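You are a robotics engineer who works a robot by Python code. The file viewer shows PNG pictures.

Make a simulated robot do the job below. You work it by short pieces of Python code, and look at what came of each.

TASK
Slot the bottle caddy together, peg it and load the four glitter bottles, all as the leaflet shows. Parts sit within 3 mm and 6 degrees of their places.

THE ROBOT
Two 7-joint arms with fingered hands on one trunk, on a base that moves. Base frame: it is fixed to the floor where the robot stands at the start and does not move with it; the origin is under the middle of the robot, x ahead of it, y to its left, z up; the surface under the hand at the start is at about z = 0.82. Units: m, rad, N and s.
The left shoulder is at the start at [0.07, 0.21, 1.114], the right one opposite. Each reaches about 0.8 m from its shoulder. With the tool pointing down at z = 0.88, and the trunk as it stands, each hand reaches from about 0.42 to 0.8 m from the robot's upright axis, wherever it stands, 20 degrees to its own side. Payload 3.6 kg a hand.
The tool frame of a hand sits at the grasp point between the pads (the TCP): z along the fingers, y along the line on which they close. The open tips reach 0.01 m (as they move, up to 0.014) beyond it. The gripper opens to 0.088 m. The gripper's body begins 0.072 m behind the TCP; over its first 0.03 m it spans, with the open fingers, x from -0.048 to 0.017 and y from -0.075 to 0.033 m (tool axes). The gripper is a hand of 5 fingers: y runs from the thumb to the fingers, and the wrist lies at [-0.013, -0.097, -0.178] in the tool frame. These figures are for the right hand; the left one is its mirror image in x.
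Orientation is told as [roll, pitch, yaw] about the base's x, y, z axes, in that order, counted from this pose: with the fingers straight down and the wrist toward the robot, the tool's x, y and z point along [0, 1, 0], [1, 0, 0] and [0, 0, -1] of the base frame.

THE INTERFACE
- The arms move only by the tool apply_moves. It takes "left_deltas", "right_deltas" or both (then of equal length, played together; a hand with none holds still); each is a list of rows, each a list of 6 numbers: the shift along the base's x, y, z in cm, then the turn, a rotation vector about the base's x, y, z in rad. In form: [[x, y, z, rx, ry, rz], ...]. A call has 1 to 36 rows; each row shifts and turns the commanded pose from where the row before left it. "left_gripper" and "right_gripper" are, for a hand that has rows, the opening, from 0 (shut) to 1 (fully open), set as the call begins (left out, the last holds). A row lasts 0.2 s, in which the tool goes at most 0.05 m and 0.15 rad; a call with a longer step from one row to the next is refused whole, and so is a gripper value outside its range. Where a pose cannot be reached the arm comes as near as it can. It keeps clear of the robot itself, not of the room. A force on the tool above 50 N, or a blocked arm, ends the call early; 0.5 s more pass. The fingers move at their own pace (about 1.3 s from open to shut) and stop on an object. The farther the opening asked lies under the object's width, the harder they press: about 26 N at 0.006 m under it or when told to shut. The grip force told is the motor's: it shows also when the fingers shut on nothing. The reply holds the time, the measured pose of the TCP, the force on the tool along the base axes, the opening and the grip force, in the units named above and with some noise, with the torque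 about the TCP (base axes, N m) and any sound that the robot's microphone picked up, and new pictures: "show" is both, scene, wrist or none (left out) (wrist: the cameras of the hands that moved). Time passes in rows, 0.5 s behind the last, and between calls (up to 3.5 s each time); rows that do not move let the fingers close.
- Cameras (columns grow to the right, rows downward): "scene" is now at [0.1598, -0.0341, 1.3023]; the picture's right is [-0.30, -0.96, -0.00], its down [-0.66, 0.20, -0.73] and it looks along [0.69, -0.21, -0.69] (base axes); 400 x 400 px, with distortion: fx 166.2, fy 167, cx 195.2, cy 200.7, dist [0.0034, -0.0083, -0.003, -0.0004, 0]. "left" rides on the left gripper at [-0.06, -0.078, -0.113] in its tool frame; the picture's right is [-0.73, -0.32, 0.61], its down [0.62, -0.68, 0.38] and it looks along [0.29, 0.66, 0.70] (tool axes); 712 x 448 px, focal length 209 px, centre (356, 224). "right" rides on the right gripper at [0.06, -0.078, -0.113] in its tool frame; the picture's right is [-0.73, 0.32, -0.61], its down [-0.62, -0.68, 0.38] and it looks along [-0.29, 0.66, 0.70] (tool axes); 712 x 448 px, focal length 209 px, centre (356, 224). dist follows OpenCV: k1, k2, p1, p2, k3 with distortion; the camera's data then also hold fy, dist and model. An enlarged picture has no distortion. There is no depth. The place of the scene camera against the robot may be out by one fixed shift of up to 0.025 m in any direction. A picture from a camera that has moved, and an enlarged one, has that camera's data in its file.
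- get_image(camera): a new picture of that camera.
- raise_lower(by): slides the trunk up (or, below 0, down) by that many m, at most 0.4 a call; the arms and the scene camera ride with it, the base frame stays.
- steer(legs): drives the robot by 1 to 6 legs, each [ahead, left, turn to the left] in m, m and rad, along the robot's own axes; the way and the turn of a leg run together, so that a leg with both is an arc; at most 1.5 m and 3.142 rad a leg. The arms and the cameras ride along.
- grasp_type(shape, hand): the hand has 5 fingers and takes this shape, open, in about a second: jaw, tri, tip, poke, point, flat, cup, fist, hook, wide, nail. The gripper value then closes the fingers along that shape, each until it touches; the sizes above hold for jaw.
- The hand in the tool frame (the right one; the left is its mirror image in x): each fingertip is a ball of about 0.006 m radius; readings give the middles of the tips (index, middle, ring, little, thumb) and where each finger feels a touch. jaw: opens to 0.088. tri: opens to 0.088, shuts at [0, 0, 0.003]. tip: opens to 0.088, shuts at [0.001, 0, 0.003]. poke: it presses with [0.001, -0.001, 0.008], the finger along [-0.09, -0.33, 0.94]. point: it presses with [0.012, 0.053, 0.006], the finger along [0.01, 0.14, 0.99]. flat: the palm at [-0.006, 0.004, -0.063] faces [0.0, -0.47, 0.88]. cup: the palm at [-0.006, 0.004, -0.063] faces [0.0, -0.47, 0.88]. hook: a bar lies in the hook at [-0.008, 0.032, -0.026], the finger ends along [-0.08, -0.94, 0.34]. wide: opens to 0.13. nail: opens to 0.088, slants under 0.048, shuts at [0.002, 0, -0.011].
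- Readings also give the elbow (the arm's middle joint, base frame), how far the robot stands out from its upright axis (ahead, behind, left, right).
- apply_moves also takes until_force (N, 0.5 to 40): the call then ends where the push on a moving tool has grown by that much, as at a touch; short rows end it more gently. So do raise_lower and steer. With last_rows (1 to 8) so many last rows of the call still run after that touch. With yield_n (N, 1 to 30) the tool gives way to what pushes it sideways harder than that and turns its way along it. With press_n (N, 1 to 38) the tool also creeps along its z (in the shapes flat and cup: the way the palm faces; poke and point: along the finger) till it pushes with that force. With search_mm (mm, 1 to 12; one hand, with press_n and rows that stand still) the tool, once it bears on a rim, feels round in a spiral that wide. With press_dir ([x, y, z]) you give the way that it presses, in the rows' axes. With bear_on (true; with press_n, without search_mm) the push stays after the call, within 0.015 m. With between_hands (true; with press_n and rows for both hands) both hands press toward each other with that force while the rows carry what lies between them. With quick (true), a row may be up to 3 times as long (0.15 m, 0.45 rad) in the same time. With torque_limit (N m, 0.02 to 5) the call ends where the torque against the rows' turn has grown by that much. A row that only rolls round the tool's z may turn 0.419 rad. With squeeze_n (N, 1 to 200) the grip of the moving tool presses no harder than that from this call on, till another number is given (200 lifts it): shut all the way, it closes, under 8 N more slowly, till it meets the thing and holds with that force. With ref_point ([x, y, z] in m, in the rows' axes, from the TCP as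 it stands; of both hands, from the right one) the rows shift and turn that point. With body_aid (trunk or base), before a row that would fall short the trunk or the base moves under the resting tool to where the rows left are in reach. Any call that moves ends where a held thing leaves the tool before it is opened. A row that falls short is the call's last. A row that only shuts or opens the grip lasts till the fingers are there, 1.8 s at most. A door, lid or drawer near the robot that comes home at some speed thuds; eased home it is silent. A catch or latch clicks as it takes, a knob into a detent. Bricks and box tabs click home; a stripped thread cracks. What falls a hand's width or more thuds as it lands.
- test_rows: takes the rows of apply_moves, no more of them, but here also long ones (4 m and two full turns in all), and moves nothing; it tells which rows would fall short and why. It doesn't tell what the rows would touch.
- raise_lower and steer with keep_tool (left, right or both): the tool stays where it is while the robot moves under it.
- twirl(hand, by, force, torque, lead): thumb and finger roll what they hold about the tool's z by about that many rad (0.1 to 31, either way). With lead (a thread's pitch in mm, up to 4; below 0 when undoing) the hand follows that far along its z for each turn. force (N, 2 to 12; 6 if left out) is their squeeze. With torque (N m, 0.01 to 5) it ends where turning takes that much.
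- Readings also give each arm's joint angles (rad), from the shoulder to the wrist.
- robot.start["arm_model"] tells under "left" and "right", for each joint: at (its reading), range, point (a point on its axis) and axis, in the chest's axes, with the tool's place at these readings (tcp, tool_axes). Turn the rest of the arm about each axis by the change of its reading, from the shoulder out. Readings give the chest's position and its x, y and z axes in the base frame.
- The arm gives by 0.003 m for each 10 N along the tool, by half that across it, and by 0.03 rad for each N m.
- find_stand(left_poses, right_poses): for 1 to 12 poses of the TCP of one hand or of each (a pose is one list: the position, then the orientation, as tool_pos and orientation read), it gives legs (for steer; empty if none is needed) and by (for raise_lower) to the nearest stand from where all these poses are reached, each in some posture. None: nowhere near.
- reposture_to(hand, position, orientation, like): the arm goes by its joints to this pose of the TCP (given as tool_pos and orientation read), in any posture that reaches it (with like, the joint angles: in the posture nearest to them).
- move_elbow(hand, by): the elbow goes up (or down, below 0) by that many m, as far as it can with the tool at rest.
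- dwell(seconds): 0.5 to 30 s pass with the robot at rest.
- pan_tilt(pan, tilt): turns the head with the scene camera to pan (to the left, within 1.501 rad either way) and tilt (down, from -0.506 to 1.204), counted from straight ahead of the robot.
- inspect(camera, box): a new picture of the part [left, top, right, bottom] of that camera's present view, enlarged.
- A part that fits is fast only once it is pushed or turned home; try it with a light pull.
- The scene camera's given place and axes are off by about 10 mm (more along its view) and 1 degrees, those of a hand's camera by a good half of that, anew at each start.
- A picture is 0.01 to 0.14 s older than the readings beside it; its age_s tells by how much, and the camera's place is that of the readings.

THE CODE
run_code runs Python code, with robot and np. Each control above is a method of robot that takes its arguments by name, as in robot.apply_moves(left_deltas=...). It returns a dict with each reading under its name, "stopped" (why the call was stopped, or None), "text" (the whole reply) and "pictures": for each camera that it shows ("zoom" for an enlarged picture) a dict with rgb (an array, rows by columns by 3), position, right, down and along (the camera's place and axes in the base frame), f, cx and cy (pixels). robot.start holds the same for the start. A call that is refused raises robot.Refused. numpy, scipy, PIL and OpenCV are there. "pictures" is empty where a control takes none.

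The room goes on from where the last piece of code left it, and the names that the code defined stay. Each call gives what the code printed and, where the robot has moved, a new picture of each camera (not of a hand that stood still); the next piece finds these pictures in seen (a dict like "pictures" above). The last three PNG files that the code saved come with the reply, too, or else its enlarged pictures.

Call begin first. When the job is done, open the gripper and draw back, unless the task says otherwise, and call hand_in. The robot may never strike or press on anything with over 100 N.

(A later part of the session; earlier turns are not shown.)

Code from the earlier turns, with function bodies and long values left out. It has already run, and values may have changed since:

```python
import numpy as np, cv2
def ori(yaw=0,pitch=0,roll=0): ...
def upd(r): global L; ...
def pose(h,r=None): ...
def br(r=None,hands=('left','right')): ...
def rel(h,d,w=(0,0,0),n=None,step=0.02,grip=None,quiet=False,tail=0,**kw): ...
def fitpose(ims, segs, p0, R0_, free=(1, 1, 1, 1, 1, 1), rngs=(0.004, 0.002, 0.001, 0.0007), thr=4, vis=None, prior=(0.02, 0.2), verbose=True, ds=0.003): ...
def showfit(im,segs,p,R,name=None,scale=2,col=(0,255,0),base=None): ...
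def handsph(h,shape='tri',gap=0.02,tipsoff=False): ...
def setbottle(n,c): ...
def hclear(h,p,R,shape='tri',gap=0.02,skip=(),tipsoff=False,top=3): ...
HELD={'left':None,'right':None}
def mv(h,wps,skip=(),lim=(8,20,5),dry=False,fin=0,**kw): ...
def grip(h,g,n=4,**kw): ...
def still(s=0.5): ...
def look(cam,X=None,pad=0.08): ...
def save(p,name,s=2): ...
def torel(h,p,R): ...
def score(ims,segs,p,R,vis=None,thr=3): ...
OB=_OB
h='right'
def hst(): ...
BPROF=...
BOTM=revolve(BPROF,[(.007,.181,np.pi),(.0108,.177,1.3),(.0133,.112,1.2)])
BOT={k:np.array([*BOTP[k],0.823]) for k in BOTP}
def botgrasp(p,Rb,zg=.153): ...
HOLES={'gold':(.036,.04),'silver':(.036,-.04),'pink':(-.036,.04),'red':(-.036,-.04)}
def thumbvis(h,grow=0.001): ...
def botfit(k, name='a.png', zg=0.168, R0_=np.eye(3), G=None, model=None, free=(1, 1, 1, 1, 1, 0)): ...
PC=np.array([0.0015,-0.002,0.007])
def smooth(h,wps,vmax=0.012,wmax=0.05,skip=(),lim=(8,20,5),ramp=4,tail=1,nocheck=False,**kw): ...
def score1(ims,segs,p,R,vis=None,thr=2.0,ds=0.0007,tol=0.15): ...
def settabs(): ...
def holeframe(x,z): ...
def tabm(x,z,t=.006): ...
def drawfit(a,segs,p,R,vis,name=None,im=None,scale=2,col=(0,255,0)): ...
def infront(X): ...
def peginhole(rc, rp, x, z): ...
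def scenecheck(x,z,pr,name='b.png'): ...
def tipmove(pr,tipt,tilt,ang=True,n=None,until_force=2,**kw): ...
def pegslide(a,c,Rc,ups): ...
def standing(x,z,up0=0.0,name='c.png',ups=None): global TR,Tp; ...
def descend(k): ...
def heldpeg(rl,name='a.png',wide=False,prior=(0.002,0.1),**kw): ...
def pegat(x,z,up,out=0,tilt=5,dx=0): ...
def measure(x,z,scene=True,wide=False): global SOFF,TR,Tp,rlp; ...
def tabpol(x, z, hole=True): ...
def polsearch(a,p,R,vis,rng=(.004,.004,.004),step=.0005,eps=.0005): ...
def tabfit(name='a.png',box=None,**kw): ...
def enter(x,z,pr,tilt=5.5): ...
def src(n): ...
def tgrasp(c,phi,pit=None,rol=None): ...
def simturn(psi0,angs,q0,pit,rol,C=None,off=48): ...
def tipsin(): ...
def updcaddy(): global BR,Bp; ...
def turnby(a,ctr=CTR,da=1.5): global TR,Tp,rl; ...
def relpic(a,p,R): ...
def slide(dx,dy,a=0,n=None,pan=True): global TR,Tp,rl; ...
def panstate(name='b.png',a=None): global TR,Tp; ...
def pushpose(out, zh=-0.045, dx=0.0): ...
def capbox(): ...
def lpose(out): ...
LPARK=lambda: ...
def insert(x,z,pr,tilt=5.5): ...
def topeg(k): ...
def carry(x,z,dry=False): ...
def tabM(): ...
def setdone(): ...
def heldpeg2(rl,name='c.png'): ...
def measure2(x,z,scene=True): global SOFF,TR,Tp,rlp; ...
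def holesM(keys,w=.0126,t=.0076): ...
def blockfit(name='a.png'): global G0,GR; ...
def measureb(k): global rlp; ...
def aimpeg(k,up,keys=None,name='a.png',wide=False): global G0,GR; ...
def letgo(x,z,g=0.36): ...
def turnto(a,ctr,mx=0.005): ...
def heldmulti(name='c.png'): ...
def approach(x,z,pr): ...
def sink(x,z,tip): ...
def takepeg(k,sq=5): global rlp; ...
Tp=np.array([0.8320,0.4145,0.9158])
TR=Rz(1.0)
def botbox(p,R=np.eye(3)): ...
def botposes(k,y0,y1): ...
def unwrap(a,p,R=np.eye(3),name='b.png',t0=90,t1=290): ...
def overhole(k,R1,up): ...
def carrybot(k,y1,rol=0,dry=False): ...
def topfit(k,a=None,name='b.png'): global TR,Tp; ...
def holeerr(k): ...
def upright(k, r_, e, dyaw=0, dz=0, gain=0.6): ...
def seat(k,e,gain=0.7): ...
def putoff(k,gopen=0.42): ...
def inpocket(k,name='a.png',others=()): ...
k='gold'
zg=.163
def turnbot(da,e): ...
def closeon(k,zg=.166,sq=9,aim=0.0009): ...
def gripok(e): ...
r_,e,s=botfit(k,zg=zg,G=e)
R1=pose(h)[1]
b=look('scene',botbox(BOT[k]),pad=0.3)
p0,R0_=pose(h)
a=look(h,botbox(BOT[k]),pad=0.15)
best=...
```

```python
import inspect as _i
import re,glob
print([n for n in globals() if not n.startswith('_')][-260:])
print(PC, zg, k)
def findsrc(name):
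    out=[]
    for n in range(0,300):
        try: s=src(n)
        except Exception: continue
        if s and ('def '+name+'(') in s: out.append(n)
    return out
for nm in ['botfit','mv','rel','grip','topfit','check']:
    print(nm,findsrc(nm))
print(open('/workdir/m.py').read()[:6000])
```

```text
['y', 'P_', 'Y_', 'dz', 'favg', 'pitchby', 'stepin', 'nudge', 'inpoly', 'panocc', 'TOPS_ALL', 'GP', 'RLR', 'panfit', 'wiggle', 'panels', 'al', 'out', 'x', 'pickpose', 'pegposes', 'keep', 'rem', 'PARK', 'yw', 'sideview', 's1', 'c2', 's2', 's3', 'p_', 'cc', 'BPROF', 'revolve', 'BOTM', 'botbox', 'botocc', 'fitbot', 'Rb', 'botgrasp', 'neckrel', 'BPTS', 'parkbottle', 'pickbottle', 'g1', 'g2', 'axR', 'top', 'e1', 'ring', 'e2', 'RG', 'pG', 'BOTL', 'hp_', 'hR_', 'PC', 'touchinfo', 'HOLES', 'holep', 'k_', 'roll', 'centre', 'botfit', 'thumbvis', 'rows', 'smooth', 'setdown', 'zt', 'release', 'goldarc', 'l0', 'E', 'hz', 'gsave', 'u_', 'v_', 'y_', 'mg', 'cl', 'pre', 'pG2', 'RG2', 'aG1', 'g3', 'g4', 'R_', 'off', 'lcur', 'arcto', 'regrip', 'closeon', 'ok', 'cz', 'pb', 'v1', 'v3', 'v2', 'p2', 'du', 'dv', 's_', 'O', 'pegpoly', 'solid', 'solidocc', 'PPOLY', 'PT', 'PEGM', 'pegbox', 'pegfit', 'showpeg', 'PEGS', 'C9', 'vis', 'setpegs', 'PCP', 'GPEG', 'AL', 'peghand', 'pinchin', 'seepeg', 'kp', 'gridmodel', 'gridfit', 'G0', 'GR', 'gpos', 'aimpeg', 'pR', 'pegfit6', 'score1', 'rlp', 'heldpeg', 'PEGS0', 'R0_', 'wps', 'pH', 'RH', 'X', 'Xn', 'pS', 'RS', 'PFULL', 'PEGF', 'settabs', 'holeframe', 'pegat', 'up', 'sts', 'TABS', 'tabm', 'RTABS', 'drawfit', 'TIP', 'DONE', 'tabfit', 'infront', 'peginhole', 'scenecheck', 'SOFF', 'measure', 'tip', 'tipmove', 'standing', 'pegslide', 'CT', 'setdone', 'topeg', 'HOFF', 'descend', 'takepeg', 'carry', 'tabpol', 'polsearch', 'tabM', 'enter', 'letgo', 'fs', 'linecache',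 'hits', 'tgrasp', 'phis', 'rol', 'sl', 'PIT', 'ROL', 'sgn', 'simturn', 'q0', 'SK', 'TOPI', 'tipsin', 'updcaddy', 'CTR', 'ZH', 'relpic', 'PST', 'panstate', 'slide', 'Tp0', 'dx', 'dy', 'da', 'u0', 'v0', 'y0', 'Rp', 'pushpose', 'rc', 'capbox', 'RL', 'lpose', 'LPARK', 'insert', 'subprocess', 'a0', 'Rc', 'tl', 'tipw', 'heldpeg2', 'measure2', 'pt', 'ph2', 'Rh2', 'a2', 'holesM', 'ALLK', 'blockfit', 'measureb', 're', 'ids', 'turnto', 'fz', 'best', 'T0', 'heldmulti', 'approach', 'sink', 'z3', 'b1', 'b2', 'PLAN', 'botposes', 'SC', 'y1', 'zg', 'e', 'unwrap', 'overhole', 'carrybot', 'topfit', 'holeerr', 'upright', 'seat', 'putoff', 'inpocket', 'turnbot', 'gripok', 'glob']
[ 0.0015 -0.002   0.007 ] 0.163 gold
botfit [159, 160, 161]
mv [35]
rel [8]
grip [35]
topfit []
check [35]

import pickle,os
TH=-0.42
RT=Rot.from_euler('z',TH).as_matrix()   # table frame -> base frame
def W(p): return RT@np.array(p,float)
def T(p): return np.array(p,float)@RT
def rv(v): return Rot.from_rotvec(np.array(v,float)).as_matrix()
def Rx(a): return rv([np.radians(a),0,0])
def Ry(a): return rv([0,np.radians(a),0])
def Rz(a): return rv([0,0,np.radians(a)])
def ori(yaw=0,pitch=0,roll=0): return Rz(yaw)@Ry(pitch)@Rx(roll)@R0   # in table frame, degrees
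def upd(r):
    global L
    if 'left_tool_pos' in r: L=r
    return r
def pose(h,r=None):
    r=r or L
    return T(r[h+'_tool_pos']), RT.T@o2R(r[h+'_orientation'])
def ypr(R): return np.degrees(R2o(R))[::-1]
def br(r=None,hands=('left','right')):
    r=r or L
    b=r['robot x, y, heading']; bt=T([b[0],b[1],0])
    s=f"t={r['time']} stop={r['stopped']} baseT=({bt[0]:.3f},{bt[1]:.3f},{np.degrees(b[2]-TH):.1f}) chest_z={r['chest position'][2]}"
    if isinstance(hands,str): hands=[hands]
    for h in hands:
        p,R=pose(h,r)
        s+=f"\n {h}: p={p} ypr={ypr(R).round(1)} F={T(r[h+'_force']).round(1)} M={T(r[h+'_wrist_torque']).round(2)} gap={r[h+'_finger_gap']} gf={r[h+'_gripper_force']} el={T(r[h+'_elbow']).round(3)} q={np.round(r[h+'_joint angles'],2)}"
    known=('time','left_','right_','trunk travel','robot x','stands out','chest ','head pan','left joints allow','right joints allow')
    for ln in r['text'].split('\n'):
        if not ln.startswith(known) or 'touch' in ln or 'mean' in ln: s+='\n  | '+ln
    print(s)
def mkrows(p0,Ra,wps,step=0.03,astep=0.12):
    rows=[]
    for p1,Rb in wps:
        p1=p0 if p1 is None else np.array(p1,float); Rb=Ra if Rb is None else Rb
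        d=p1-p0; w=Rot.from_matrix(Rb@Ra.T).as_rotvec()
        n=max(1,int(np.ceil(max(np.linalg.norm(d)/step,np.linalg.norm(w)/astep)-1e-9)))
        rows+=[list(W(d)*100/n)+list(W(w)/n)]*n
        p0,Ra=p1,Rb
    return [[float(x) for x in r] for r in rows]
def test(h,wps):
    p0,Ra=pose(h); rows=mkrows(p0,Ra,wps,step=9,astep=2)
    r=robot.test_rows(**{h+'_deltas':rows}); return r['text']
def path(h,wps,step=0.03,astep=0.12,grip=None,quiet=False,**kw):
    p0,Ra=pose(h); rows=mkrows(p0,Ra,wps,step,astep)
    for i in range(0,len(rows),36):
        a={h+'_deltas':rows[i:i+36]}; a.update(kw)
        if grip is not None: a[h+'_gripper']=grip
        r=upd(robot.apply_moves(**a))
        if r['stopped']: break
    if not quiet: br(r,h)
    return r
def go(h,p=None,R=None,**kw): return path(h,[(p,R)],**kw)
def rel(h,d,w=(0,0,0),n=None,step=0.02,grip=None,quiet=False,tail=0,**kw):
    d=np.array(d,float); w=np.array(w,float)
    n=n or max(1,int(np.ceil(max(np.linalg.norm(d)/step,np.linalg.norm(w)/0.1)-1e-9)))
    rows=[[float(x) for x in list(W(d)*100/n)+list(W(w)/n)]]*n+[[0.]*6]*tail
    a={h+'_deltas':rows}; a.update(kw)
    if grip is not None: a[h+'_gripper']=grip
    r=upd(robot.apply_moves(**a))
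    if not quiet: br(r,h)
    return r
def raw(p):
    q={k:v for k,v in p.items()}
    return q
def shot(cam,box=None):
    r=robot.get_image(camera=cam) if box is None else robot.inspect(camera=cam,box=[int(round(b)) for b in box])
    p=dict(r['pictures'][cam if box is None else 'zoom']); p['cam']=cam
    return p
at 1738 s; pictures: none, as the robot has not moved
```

```python
s=src(161); print(s[:3500]); print('-----'); s=src(35); print(s[:5000]); 
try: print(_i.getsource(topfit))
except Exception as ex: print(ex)
print(BPROF); br()
```

```text
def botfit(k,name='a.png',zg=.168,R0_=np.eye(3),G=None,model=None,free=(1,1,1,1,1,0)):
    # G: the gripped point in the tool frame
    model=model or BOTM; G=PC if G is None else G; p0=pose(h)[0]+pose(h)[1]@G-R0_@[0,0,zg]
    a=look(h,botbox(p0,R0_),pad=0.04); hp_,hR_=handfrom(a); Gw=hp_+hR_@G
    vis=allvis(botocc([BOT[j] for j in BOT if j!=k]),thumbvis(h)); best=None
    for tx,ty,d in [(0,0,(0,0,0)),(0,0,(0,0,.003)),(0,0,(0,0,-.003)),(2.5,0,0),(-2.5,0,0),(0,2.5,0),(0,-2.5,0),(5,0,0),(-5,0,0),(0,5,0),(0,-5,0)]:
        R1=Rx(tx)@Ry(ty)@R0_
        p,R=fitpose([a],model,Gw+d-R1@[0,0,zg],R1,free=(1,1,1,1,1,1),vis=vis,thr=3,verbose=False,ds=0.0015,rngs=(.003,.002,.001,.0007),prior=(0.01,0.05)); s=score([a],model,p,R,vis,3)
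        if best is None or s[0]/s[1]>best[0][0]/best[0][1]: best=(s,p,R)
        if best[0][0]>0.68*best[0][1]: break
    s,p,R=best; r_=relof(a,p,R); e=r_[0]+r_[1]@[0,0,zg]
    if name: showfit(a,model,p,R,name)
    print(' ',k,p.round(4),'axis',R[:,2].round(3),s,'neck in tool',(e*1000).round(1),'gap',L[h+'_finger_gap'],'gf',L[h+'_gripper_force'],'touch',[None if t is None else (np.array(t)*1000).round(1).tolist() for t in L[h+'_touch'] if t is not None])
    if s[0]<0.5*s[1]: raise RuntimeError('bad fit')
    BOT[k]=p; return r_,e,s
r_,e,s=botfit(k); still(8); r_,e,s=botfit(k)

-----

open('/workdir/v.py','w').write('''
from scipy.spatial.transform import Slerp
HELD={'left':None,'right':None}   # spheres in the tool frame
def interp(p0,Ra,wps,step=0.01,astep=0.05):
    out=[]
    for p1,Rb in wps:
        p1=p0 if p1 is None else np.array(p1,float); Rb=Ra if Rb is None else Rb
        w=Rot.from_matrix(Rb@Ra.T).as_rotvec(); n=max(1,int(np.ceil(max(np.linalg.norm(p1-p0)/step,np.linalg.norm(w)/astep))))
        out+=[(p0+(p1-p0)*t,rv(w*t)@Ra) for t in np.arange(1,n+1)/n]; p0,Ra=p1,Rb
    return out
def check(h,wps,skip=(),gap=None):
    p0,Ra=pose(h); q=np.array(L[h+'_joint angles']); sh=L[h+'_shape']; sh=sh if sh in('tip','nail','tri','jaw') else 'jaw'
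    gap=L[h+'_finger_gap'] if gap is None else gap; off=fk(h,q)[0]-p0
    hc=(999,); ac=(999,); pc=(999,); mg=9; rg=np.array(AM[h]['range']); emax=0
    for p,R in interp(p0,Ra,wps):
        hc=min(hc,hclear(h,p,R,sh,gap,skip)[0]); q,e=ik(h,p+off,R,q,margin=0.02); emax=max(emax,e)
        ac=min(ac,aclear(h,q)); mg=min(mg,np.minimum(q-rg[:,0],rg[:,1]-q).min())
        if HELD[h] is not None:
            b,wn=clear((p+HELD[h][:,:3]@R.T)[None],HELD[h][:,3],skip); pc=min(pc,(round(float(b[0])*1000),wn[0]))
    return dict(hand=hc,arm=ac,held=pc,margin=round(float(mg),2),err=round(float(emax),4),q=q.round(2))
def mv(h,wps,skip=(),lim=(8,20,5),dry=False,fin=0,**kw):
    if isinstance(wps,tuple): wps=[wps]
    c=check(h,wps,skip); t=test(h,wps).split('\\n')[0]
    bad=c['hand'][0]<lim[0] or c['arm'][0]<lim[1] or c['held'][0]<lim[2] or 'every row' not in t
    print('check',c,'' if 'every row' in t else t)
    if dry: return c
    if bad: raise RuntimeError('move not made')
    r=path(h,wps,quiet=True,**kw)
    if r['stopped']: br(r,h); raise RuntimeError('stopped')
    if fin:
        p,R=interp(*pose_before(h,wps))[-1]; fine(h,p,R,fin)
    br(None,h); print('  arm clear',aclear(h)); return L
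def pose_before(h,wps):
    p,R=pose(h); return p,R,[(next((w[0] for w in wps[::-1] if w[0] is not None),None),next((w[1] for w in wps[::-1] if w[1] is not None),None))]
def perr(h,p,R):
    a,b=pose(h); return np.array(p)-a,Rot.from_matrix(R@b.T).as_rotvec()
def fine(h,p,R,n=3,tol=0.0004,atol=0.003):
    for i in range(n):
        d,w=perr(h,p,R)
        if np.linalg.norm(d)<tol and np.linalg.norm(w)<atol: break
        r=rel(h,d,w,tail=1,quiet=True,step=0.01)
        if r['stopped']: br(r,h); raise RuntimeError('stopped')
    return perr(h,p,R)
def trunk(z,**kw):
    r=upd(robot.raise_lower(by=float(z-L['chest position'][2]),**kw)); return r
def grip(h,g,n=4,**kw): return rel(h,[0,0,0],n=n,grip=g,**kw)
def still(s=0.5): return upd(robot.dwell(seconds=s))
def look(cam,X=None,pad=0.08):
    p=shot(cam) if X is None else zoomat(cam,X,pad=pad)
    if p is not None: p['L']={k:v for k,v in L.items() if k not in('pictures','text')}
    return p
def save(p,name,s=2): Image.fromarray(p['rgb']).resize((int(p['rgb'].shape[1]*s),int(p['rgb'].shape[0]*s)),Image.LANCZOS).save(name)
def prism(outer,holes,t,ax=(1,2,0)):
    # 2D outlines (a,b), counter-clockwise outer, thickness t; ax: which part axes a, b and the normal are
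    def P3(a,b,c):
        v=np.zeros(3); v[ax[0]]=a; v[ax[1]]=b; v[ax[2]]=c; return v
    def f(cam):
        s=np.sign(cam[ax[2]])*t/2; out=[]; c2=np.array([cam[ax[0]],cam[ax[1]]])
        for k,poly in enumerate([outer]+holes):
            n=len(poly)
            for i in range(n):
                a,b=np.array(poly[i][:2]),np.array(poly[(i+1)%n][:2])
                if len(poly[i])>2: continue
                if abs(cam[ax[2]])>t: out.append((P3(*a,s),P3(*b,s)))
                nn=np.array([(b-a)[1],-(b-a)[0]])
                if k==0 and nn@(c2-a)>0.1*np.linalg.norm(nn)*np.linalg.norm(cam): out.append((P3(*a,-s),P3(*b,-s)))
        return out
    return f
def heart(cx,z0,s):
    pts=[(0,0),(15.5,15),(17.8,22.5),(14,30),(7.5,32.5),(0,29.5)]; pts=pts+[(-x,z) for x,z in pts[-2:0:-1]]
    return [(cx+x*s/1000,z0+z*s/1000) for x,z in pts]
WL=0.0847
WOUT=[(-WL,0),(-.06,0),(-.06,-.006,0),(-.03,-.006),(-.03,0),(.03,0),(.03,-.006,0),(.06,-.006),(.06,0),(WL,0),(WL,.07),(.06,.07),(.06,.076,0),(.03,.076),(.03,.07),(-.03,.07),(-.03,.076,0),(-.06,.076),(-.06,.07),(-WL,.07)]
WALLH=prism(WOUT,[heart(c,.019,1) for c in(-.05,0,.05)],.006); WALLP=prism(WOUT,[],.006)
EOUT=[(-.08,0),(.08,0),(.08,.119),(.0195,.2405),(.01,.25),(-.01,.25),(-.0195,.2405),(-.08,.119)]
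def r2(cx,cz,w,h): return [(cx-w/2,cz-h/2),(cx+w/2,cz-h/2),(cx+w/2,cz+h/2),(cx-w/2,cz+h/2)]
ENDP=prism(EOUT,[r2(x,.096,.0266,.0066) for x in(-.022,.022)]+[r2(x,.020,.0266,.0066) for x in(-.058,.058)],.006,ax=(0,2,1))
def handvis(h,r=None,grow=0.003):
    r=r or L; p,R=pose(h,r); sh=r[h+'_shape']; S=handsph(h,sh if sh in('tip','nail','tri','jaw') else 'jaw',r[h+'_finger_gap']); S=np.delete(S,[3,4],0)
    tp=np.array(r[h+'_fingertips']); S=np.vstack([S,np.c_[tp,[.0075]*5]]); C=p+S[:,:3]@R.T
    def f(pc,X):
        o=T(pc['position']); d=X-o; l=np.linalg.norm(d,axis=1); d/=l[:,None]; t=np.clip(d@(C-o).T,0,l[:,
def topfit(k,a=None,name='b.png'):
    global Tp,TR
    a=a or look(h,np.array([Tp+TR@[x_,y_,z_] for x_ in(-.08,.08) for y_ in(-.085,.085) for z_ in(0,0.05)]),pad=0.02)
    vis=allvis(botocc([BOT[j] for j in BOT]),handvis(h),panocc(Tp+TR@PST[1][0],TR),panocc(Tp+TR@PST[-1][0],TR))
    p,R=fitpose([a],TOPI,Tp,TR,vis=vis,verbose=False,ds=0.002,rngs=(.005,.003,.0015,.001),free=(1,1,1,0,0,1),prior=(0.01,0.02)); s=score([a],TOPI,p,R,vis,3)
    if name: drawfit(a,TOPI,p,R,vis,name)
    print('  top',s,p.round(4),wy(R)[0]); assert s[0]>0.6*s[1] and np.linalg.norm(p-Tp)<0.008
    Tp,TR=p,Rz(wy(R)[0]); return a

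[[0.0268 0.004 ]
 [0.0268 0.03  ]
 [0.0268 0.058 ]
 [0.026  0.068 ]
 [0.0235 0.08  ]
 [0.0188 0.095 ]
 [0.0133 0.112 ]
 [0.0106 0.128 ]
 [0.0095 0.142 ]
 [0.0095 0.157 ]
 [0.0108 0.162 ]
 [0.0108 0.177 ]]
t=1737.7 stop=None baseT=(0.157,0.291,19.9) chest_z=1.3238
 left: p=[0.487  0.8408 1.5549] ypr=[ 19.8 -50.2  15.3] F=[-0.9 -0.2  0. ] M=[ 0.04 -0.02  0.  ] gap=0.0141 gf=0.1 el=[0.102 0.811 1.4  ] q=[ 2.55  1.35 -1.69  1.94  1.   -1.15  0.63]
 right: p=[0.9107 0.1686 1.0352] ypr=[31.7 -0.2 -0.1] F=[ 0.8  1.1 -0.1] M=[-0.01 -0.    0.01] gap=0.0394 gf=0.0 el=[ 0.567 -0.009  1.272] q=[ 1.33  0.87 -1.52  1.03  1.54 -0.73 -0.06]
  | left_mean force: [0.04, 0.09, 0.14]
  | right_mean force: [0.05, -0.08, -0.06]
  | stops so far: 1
at 1738 s; pictures: none, as the robot has not moved
```

```python
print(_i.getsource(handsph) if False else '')
S=handsph('right','tip',0.019); print(np.round(S*1000,0))
print(np.round(np.array(L['right_fingertips'])*1000,1))
def botclr(Rb,zg,gap=0.019):
    S=handsph('right','tip',gap); p=botgrasp(np.zeros(3),Rb,zg); C=p+S[:,:3]@Rb.T
    r=np.hypot(C[:,0],C[:,1]); z=C[:,2]; d=np.where(z>0.181,np.hypot(np.maximum(r-0.0108,0),z-0.181),r-0.0108)-S[:,3]
    return (d*1000).round(0)
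for rol in(0,5,10,15,20):
    print(rol,botclr(ori(0,0,rol),.158))
keep=OB.pop('gold',None)
for rol in(-5,0,5,10,15):
    print(rol,[(y_,hclear(h,overhole('gold',ori(y_,0,rol),0)-[0,0,0.076+zg-0.158],ori(y_,0,rol),'tip',0.036)[0]) for y_ in(-10,0,10,20,30,40)])
if keep is not None: OB['gold']=keep
```

```text
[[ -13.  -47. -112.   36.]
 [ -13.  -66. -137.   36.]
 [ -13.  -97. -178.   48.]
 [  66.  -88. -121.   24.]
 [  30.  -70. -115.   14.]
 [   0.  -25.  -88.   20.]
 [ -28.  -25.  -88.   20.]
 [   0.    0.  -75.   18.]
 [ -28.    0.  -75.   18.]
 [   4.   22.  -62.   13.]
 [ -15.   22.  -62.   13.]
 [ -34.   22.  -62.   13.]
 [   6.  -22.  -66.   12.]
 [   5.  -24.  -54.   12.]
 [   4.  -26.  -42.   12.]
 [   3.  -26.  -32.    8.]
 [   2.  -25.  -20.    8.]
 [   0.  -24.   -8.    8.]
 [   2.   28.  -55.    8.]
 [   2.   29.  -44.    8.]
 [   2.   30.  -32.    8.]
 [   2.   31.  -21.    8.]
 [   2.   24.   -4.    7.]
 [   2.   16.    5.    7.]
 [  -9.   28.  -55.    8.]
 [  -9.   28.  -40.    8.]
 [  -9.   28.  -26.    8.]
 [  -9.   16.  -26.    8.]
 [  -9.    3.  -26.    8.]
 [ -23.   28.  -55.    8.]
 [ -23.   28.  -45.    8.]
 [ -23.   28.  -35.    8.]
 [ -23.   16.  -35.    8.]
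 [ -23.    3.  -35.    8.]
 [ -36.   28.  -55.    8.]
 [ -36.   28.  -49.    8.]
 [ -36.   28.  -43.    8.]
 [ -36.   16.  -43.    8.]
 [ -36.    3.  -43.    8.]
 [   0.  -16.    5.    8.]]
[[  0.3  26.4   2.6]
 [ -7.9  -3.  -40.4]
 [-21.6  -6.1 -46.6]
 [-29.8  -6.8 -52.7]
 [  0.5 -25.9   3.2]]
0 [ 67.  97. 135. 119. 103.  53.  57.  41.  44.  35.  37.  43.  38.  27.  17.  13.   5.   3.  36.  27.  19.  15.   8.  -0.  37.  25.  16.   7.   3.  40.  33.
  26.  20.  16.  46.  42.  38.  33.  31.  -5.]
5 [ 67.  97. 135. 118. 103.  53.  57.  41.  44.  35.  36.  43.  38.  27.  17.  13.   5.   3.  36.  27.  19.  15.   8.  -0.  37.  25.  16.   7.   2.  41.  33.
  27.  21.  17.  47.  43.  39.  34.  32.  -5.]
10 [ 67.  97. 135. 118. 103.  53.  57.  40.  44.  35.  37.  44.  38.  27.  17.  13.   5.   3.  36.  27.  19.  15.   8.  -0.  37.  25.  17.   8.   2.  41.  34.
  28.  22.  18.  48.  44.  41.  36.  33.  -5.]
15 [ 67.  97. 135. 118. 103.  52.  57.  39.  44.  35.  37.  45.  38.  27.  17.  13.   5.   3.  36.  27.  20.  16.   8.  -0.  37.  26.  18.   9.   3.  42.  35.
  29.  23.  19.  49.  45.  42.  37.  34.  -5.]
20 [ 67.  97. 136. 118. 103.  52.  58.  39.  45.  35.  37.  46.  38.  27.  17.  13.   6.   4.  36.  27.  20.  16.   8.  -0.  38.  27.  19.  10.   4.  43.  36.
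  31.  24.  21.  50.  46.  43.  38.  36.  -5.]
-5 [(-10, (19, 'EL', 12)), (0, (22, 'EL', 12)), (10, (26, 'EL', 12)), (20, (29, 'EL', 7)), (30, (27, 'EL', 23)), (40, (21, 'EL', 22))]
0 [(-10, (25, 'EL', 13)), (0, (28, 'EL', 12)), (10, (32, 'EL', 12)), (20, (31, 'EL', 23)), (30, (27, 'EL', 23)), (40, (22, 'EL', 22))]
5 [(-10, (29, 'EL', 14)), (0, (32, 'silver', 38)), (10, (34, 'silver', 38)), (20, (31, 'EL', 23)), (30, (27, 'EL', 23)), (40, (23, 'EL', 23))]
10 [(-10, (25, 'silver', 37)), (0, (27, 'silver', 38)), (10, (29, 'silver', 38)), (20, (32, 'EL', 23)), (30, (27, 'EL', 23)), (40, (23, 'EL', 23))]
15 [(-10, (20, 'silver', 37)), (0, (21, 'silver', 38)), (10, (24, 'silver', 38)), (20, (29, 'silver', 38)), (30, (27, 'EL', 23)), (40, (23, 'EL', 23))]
at 1738 s; pictures: none, as the robot has not moved
```

```python
k='gold'; zg=.1585
Rb=ori(25,0,5)
r_,e,s=botfit(k,zg=zg,G=torel(h,BOT[k]+[0,0,zg],np.eye(3))[0])
pG=botgrasp(BOT[k],Rb,zg)
mv(h,(pG+[0,0,0.045],Rb),skip=(k,),step=0.01)
r_,e,s=botfit(k,zg=zg,G=torel(h,BOT[k]+[0,0,zg],np.eye(3))[0])
pG=botgrasp(BOT[k],Rb,zg)
mv(h,(pG+[0,0,0.003],Rb),skip=(k,),step=0.006,until_force=2.0)
r_,e,s=botfit(k,zg=zg); hst()
```

```text
gold [0.9112 0.1543 0.821 ] axis [-0.007  0.001  1.   ] (80, 104) neck in tool [-12.8  -8.5  55.3] gap 0.0394 gf 0.0 touch []
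check {'hand': (68, 'wall', 34), 'arm': (153, 'wall'), 'held': (999,), 'margin': 0.68, 'err': 0.0001, 'q': array([ 1.31,  0.88, -1.5 ,  0.98,  1.6 , -0.73, -0.01])} 
t=1738.8 stop=None baseT=(0.157,0.291,19.9) chest_z=1.3238
 right: p=[0.9135 0.1534 1.0315] ypr=[25.  -0.2  5.1] F=[-0.3 -0.6  0.8] M=[ 0.04 -0.02  0.  ] gap=0.0394 gf=0.0 el=[ 0.569 -0.01   1.269] q=[ 1.3   0.88 -1.48  0.98  1.6  -0.72 -0.02]
  | stops so far: 1
  arm clear (153, 'wall')
  gold [0.9124 0.1538 0.8215] axis [-0.006  0.002  1.   ] (88, 117) neck in tool [-2.  -3.2 50.9] gap 0.0394 gf 0.0 touch []
check {'hand': (67, 'wall', 34), 'arm': (143, 'red'), 'held': (999,), 'margin': 0.7, 'err': 0.0002, 'q': array([ 1.22,  0.82, -1.47,  0.87,  1.64, -0.66, -0.1 ])} 
t=1740.9 stop=None baseT=(0.157,0.291,19.9) chest_z=1.3238
 right: p=[0.9161 0.1531 0.9914] ypr=[25.2 -0.1  5. ] F=[-0.5 -0.   0. ] M=[ 0.01 -0.02 -0.02] gap=0.0394 gf=0.0 el=[0.568 0.003 1.244] q=[ 1.22  0.82 -1.45  0.87  1.63 -0.66 -0.1 ]
  | stops so far: 1
  arm clear (143, 'red')
  gold [0.911  0.1539 0.8226] axis [-0.008  0.002  1.   ] (83, 101) neck in tool [ 2.3 -5.3 10.2] gap 0.0394 gf 0.0 touch []
  hand [0.9161 0.1531 0.9914] [25.2 -0.1  5. ] F [-0.54 -0.02  0.  ]
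at 1741 s; pictures: scene, right, a.png
```

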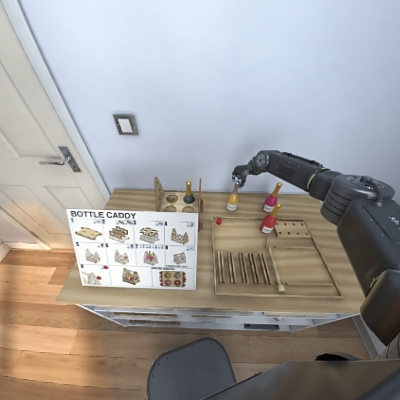

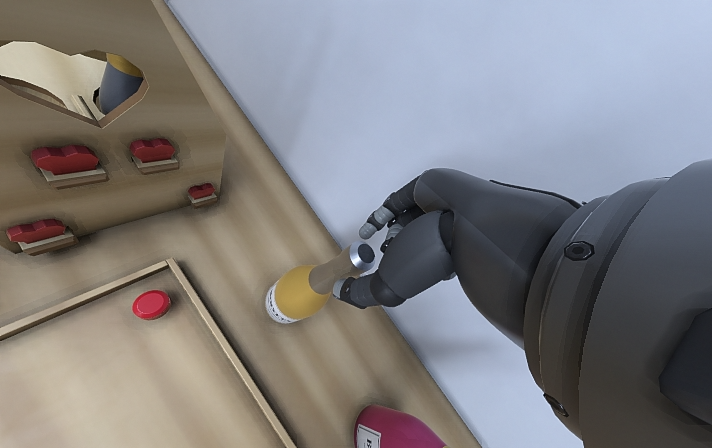

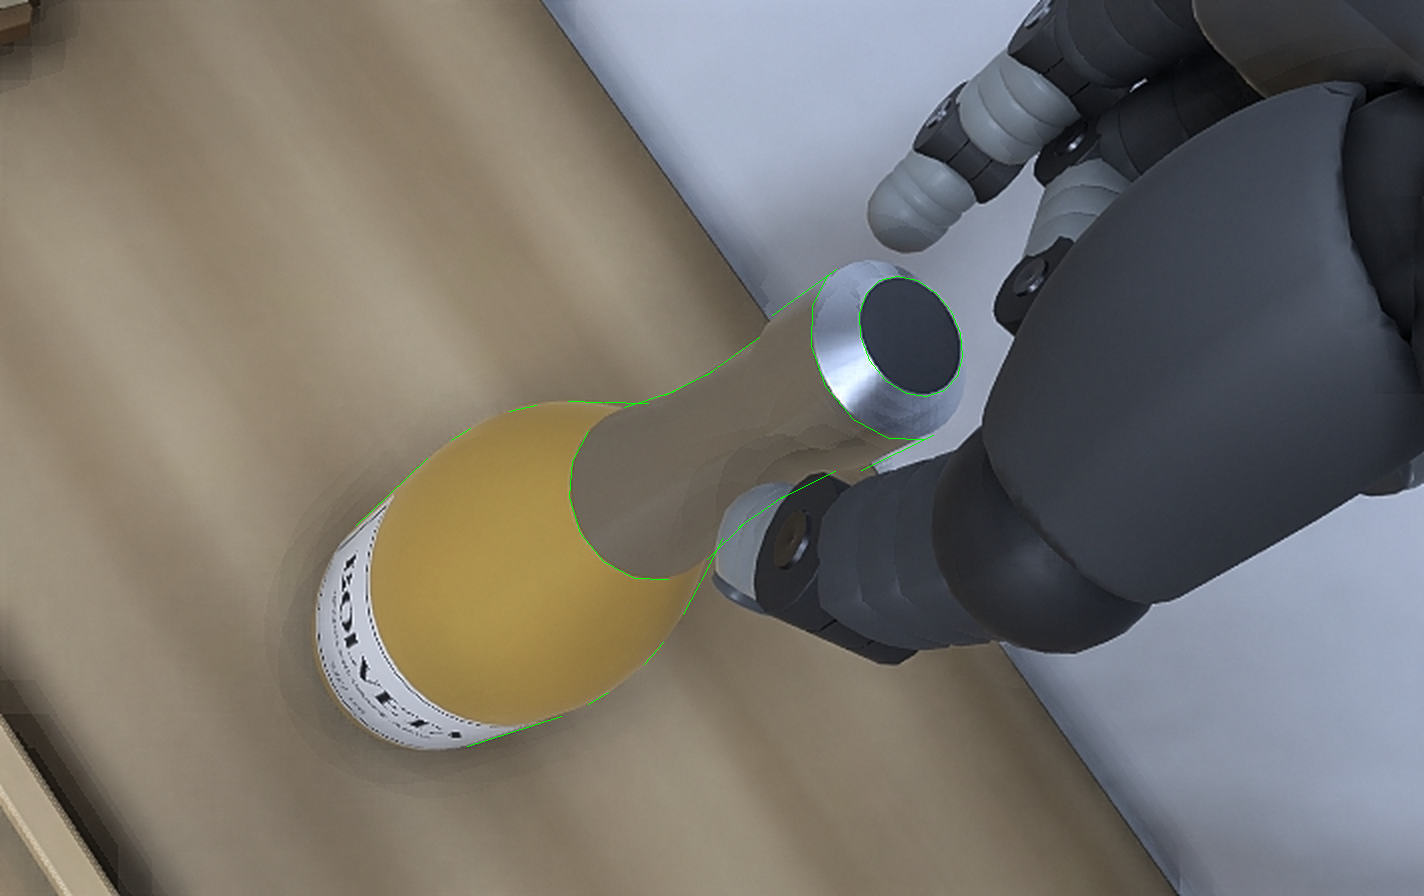

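```python
def centreon(k,zg,aim=0.0009,dz=0.0):
    for i in range(8):
        r_,e,s=botfit(k,zg=zg); d=e-[aim,PC[1]-0.0005,PC[2]+dz]
        if abs(d[0])<0.00035 and abs(d[1])<0.0013 and abs(d[2])<0.001: return r_,e
        rel(h,pose(h)[1]@(d*[0.8,0.6,0.6]),n=2,tail=3,quiet=True,until_force=2.0)
        if any(t is not None for t in L[h+'_touch']): raise RuntimeError('touch')
    raise RuntimeError('not centred')
def pinchon(k,zg,sq=7):
    grip(h,0.0,n=10,squeeze_n=6,quiet=True)
    if sq!=6: grip(h,0.0,n=3,squeeze_n=sq,quiet=True)
    r_,e,s=botfit(k,zg=zg); hst(); t=L[h+'_touch']; print('touch dist',np.linalg.norm(np.array(t[0])-t[4]),t)
    return r_,e
centreon(k,zg); r_,e=pinchon(k,zg,7)
```

```text
gold [0.911  0.1539 0.8226] axis [-0.009  0.002  1.   ] (84, 101) neck in tool [ 2.3 -5.4 10.2] gap 0.0394 gf 0.0 touch []
Traceback (most recent call last):
  File "code331", line 13, in <module>
    centreon(k,zg); r_,e=pinchon(k,zg,7)
    ~~~~~~~~^^^^^^
  File "code331", line 6, in centreon
    if any(t is not None for t in L[h+'_touch']): raise RuntimeError('touch')
                                  ~^^^^^^^^^^^^
KeyError: 'right_touch'
at 1742 s; pictures: scene, a.png
```

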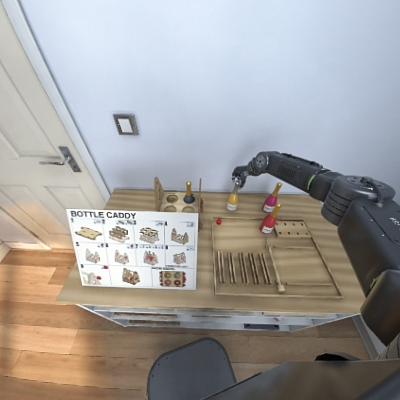

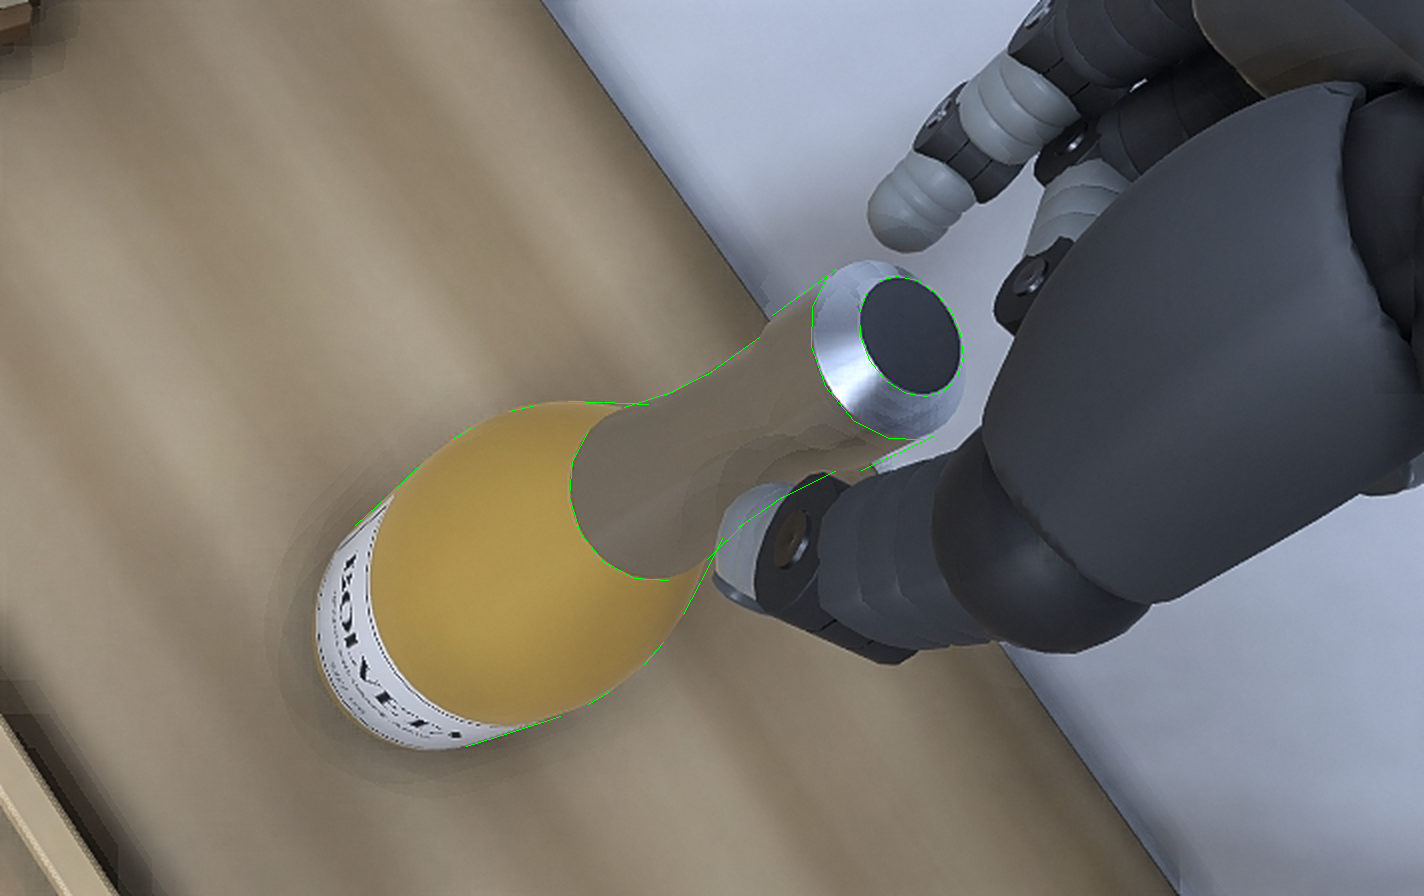

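```python
hst()
def touches(): return L.get(h+'_touch') or [None]*5
def centreon(k,zg,aim=0.0009,dz=0.0):
    for i in range(8):
        r_,e,s=botfit(k,zg=zg); d=e-[aim,PC[1]-0.0005,PC[2]+dz]
        if abs(d[0])<0.00035 and abs(d[1])<0.0013 and abs(d[2])<0.001: return r_,e
        rel(h,pose(h)[1]@(d*[0.8,0.6,0.6]),n=2,tail=3,quiet=True,until_force=2.0)
        if any(t is not None for t in touches()): print(touches()); raise RuntimeError('touch')
    raise RuntimeError('not centred')
centreon(k,zg); r_,e=pinchon(k,zg,7)
```

```text
hand [0.9144 0.1523 0.9877] [25.1 -0.2  5.1] F [-0.19  0.    0.11] 
  gold [0.9121 0.1537 0.8226] axis [-0.012  0.002  1.   ] (76, 100) neck in tool [ 1.7 -3.9  6.8] gap 0.0394 gf 0.0 touch []
  gold [0.9112 0.1525 0.8229] axis [-0.013  0.004  1.   ] (68, 97) neck in tool [ 1.  -3.7  7.5] gap 0.0394 gf 0.1 touch []
  gold [0.9112 0.1525 0.8226] axis [-0.012  0.004  1.   ] (71, 106) neck in tool [ 1.1 -3.4  7.7] gap 0.0152 gf 6.5 touch [[1.3, 9.2, 2.7], [1.0, -12.1, 2.9]]
  hand [0.9148 0.1539 0.9892] [25.  -0.2  5.2] F [ 0.13  0.13 -0.02] 
touch dist 0.0213030514246199 [[0.0013, 0.0092, 0.0027], None, None, None, [0.001, -0.0121, 0.0029]]
at 1747 s; pictures: scene, right, a.png
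```

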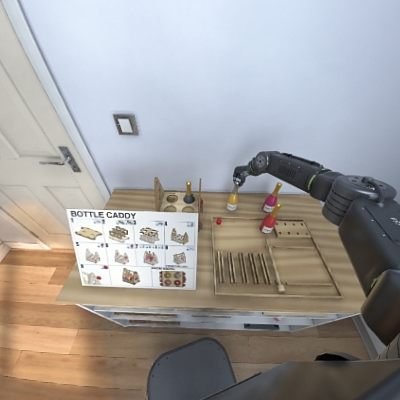

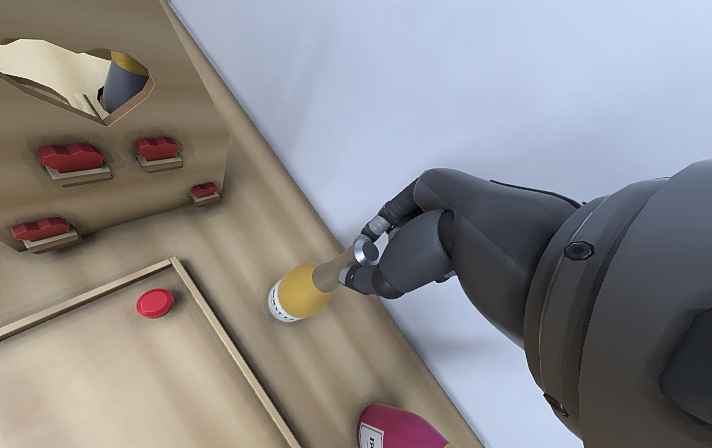

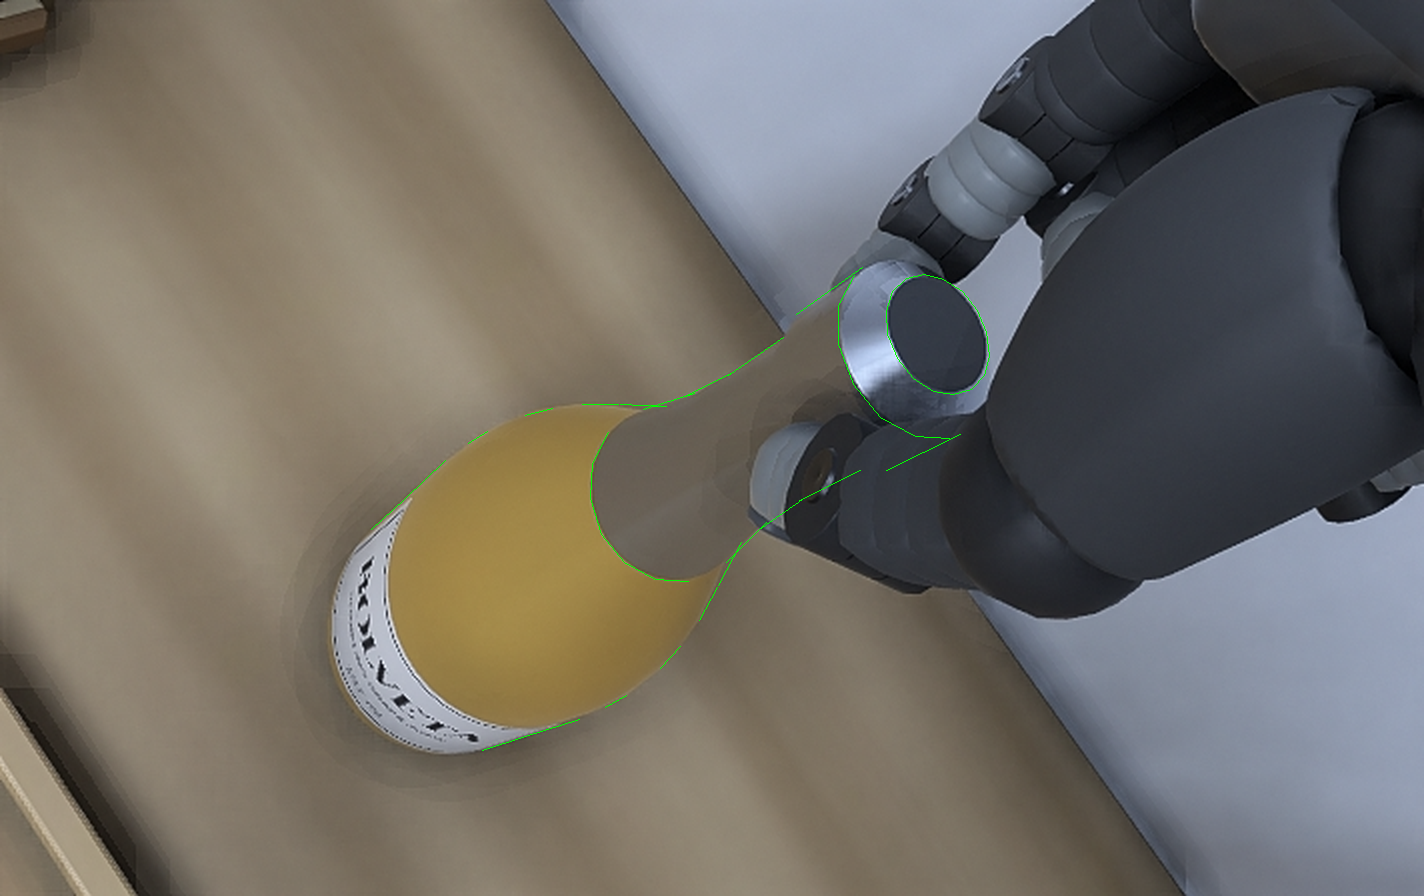

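```python
grip(h,0.38,n=4,quiet=True)
p,R=pose(h); c=p+R@np.array([0.001,-0.0015,0.003]); Rb=ori(25,0,16)
mv(h,(c-Rb@np.array([0.001,-0.0015,0.003]),Rb),skip=(k,),step=0.002,astep=0.04,until_force=1.5)
PC0=PC.copy(); PC=np.array([0.0011,-0.002,0.003]); zg=.1585
r_,e,s=botfit(k,zg=zg); print(touches())
for i in range(3):
    rel(h,[0,0,-0.0015],n=2,tail=2,quiet=True,until_force=1.5); hst(); print(touches())
    if any(t is not None for t in touches()): break
r_,e,s=botfit(k,zg=zg)
```

```text
check {'hand': (63, 'wall', 11), 'arm': (128, 'red'), 'held': (999,), 'margin': 0.64, 'err': 0.0, 'q': array([ 1.15,  0.76, -1.29,  0.68,  1.9 , -0.77, -0.36])} 
t=1750.8 stop=None baseT=(0.157,0.291,19.9) chest_z=1.3238
 right: p=[0.9132 0.1515 0.9877] ypr=[24.9  0.3 16. ] F=[ 0.4  0.1 -0.4] M=[-0.02  0.01 -0.02] gap=0.0334 gf=0.1 el=[0.568 0.02  1.233] q=[ 1.15  0.76 -1.28  0.67  1.88 -0.78 -0.36]
  | stops so far: 1
  arm clear (127, 'red')
  gold [0.9116 0.1546 0.8216] axis [-0.006 -0.005  1.   ] (78, 92) neck in tool [ 1.  -2.7  6.9] gap 0.0334 gf 0.1 touch []
[None, None, None, None, None]
  hand [0.9136 0.153  0.9867] [24.9  0.3 16. ] F [-0.19 -0.16 -0.02] 
[None, None, None, None, None]
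  hand [0.9146 0.1529 0.9838] [24.9  0.3 16. ] F [-0.32 -0.45 -0.1 ] 
[None, None, None, None, None]
  hand [0.915  0.1524 0.9824] [24.9  0.3 16. ] F [-0.28  0.3   0.04] 
[None, None, None, None, None]
  gold [0.9105 0.1539 0.8217] axis [-0.008 -0.002  1.   ] (84, 94) neck in tool [ 1.7 -3.3  2.3] gap 0.0334 gf 0.1 touch []
at 1754 s; pictures: scene, right, a.png
```

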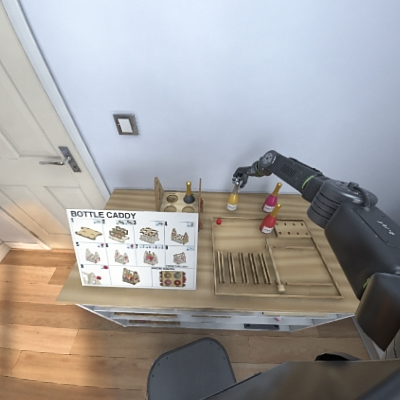

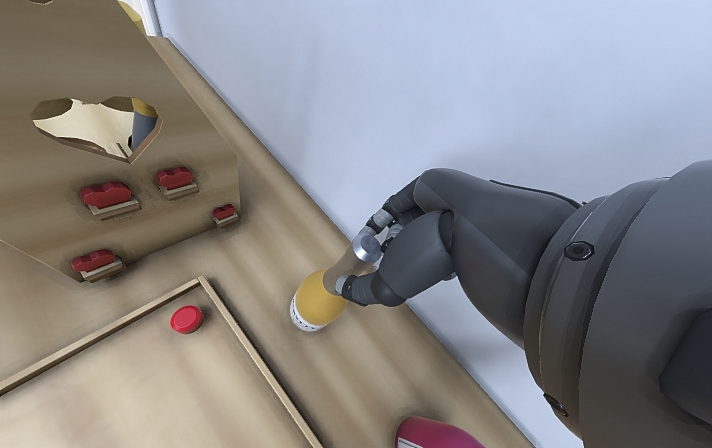

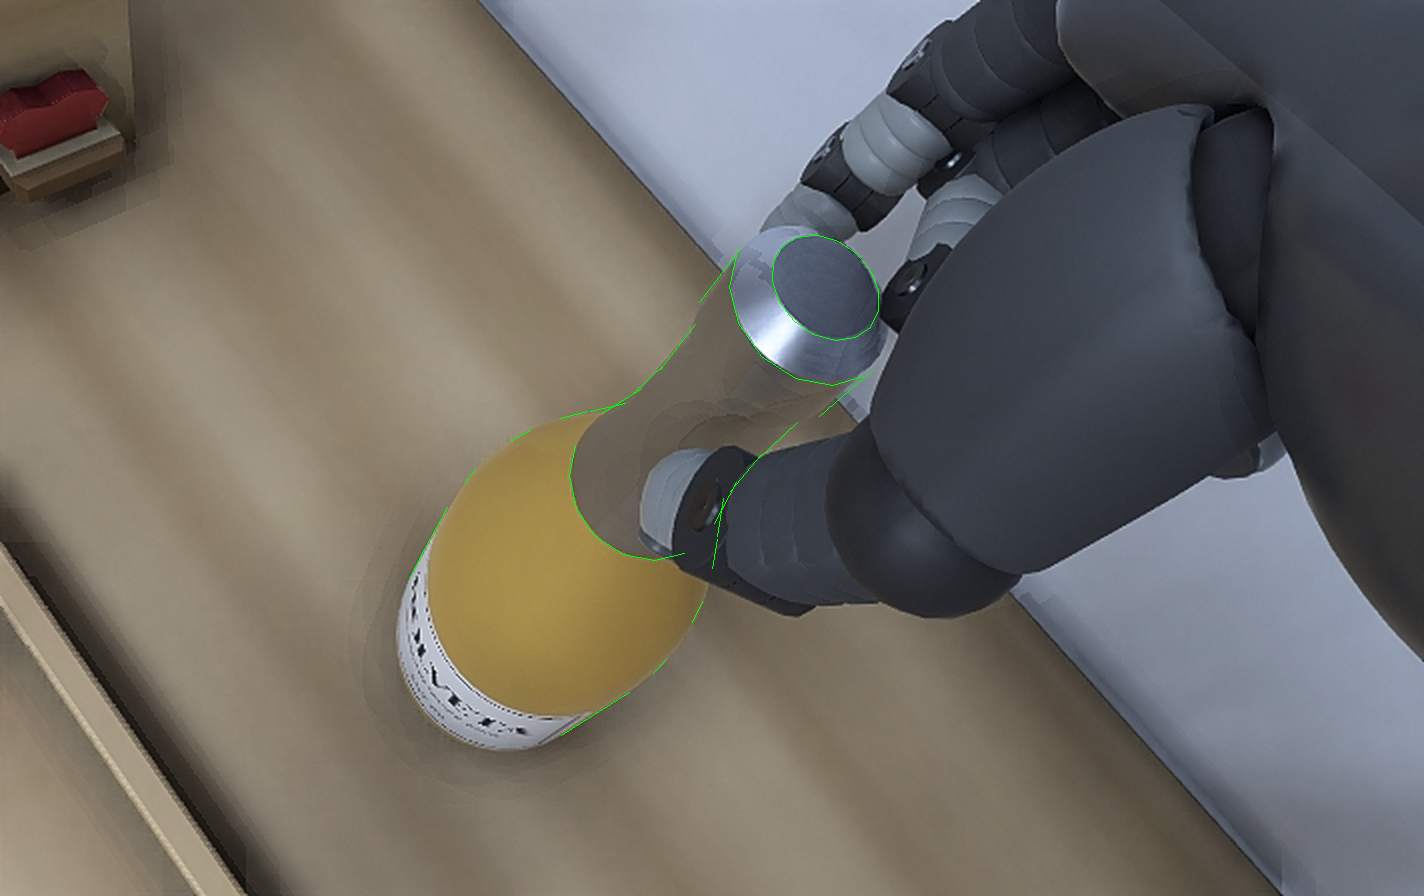

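```python
PC=np.array([0.0011,-0.0025,0.0025])
centreon(k,zg); r_,e=pinchon(k,zg,7)
```

```text
gold [0.9104 0.1539 0.822 ] axis [-0.008 -0.002  1.   ] (82, 94) neck in tool [ 1.8 -3.4  2.1] gap 0.0334 gf 0.1 touch []
  gold [0.9112 0.1544 0.8231] axis [-0.008 -0.002  1.   ] (78, 90) neck in tool [ 1.5 -3.2  2.7] gap 0.0334 gf 0.0 touch []
  gold [0.9111 0.1544 0.8228] axis [-0.007 -0.002  1.   ] (78, 89) neck in tool [ 1.  -2.8  2.7] gap 0.0334 gf 0.1 touch []
  gold [0.9114 0.1544 0.8231] axis [-0.01  -0.002  1.   ] (85, 94) neck in tool [ 1.1 -3.3  2.5] gap 0.0143 gf 7.3 touch [[0.2, 9.1, 4.6], [0.0, -12.1, 1.6]]
  hand [0.9134 0.1536 0.9825] [24.9  0.3 16. ] F [ 0.73 -0.01  0.19] 
touch dist 0.0214121460858084 [[0.0002, 0.0091, 0.0046], None, None, None, [0.0, -0.0121, 0.0016]]
at 1760 s; pictures: scene, right, a.png
```

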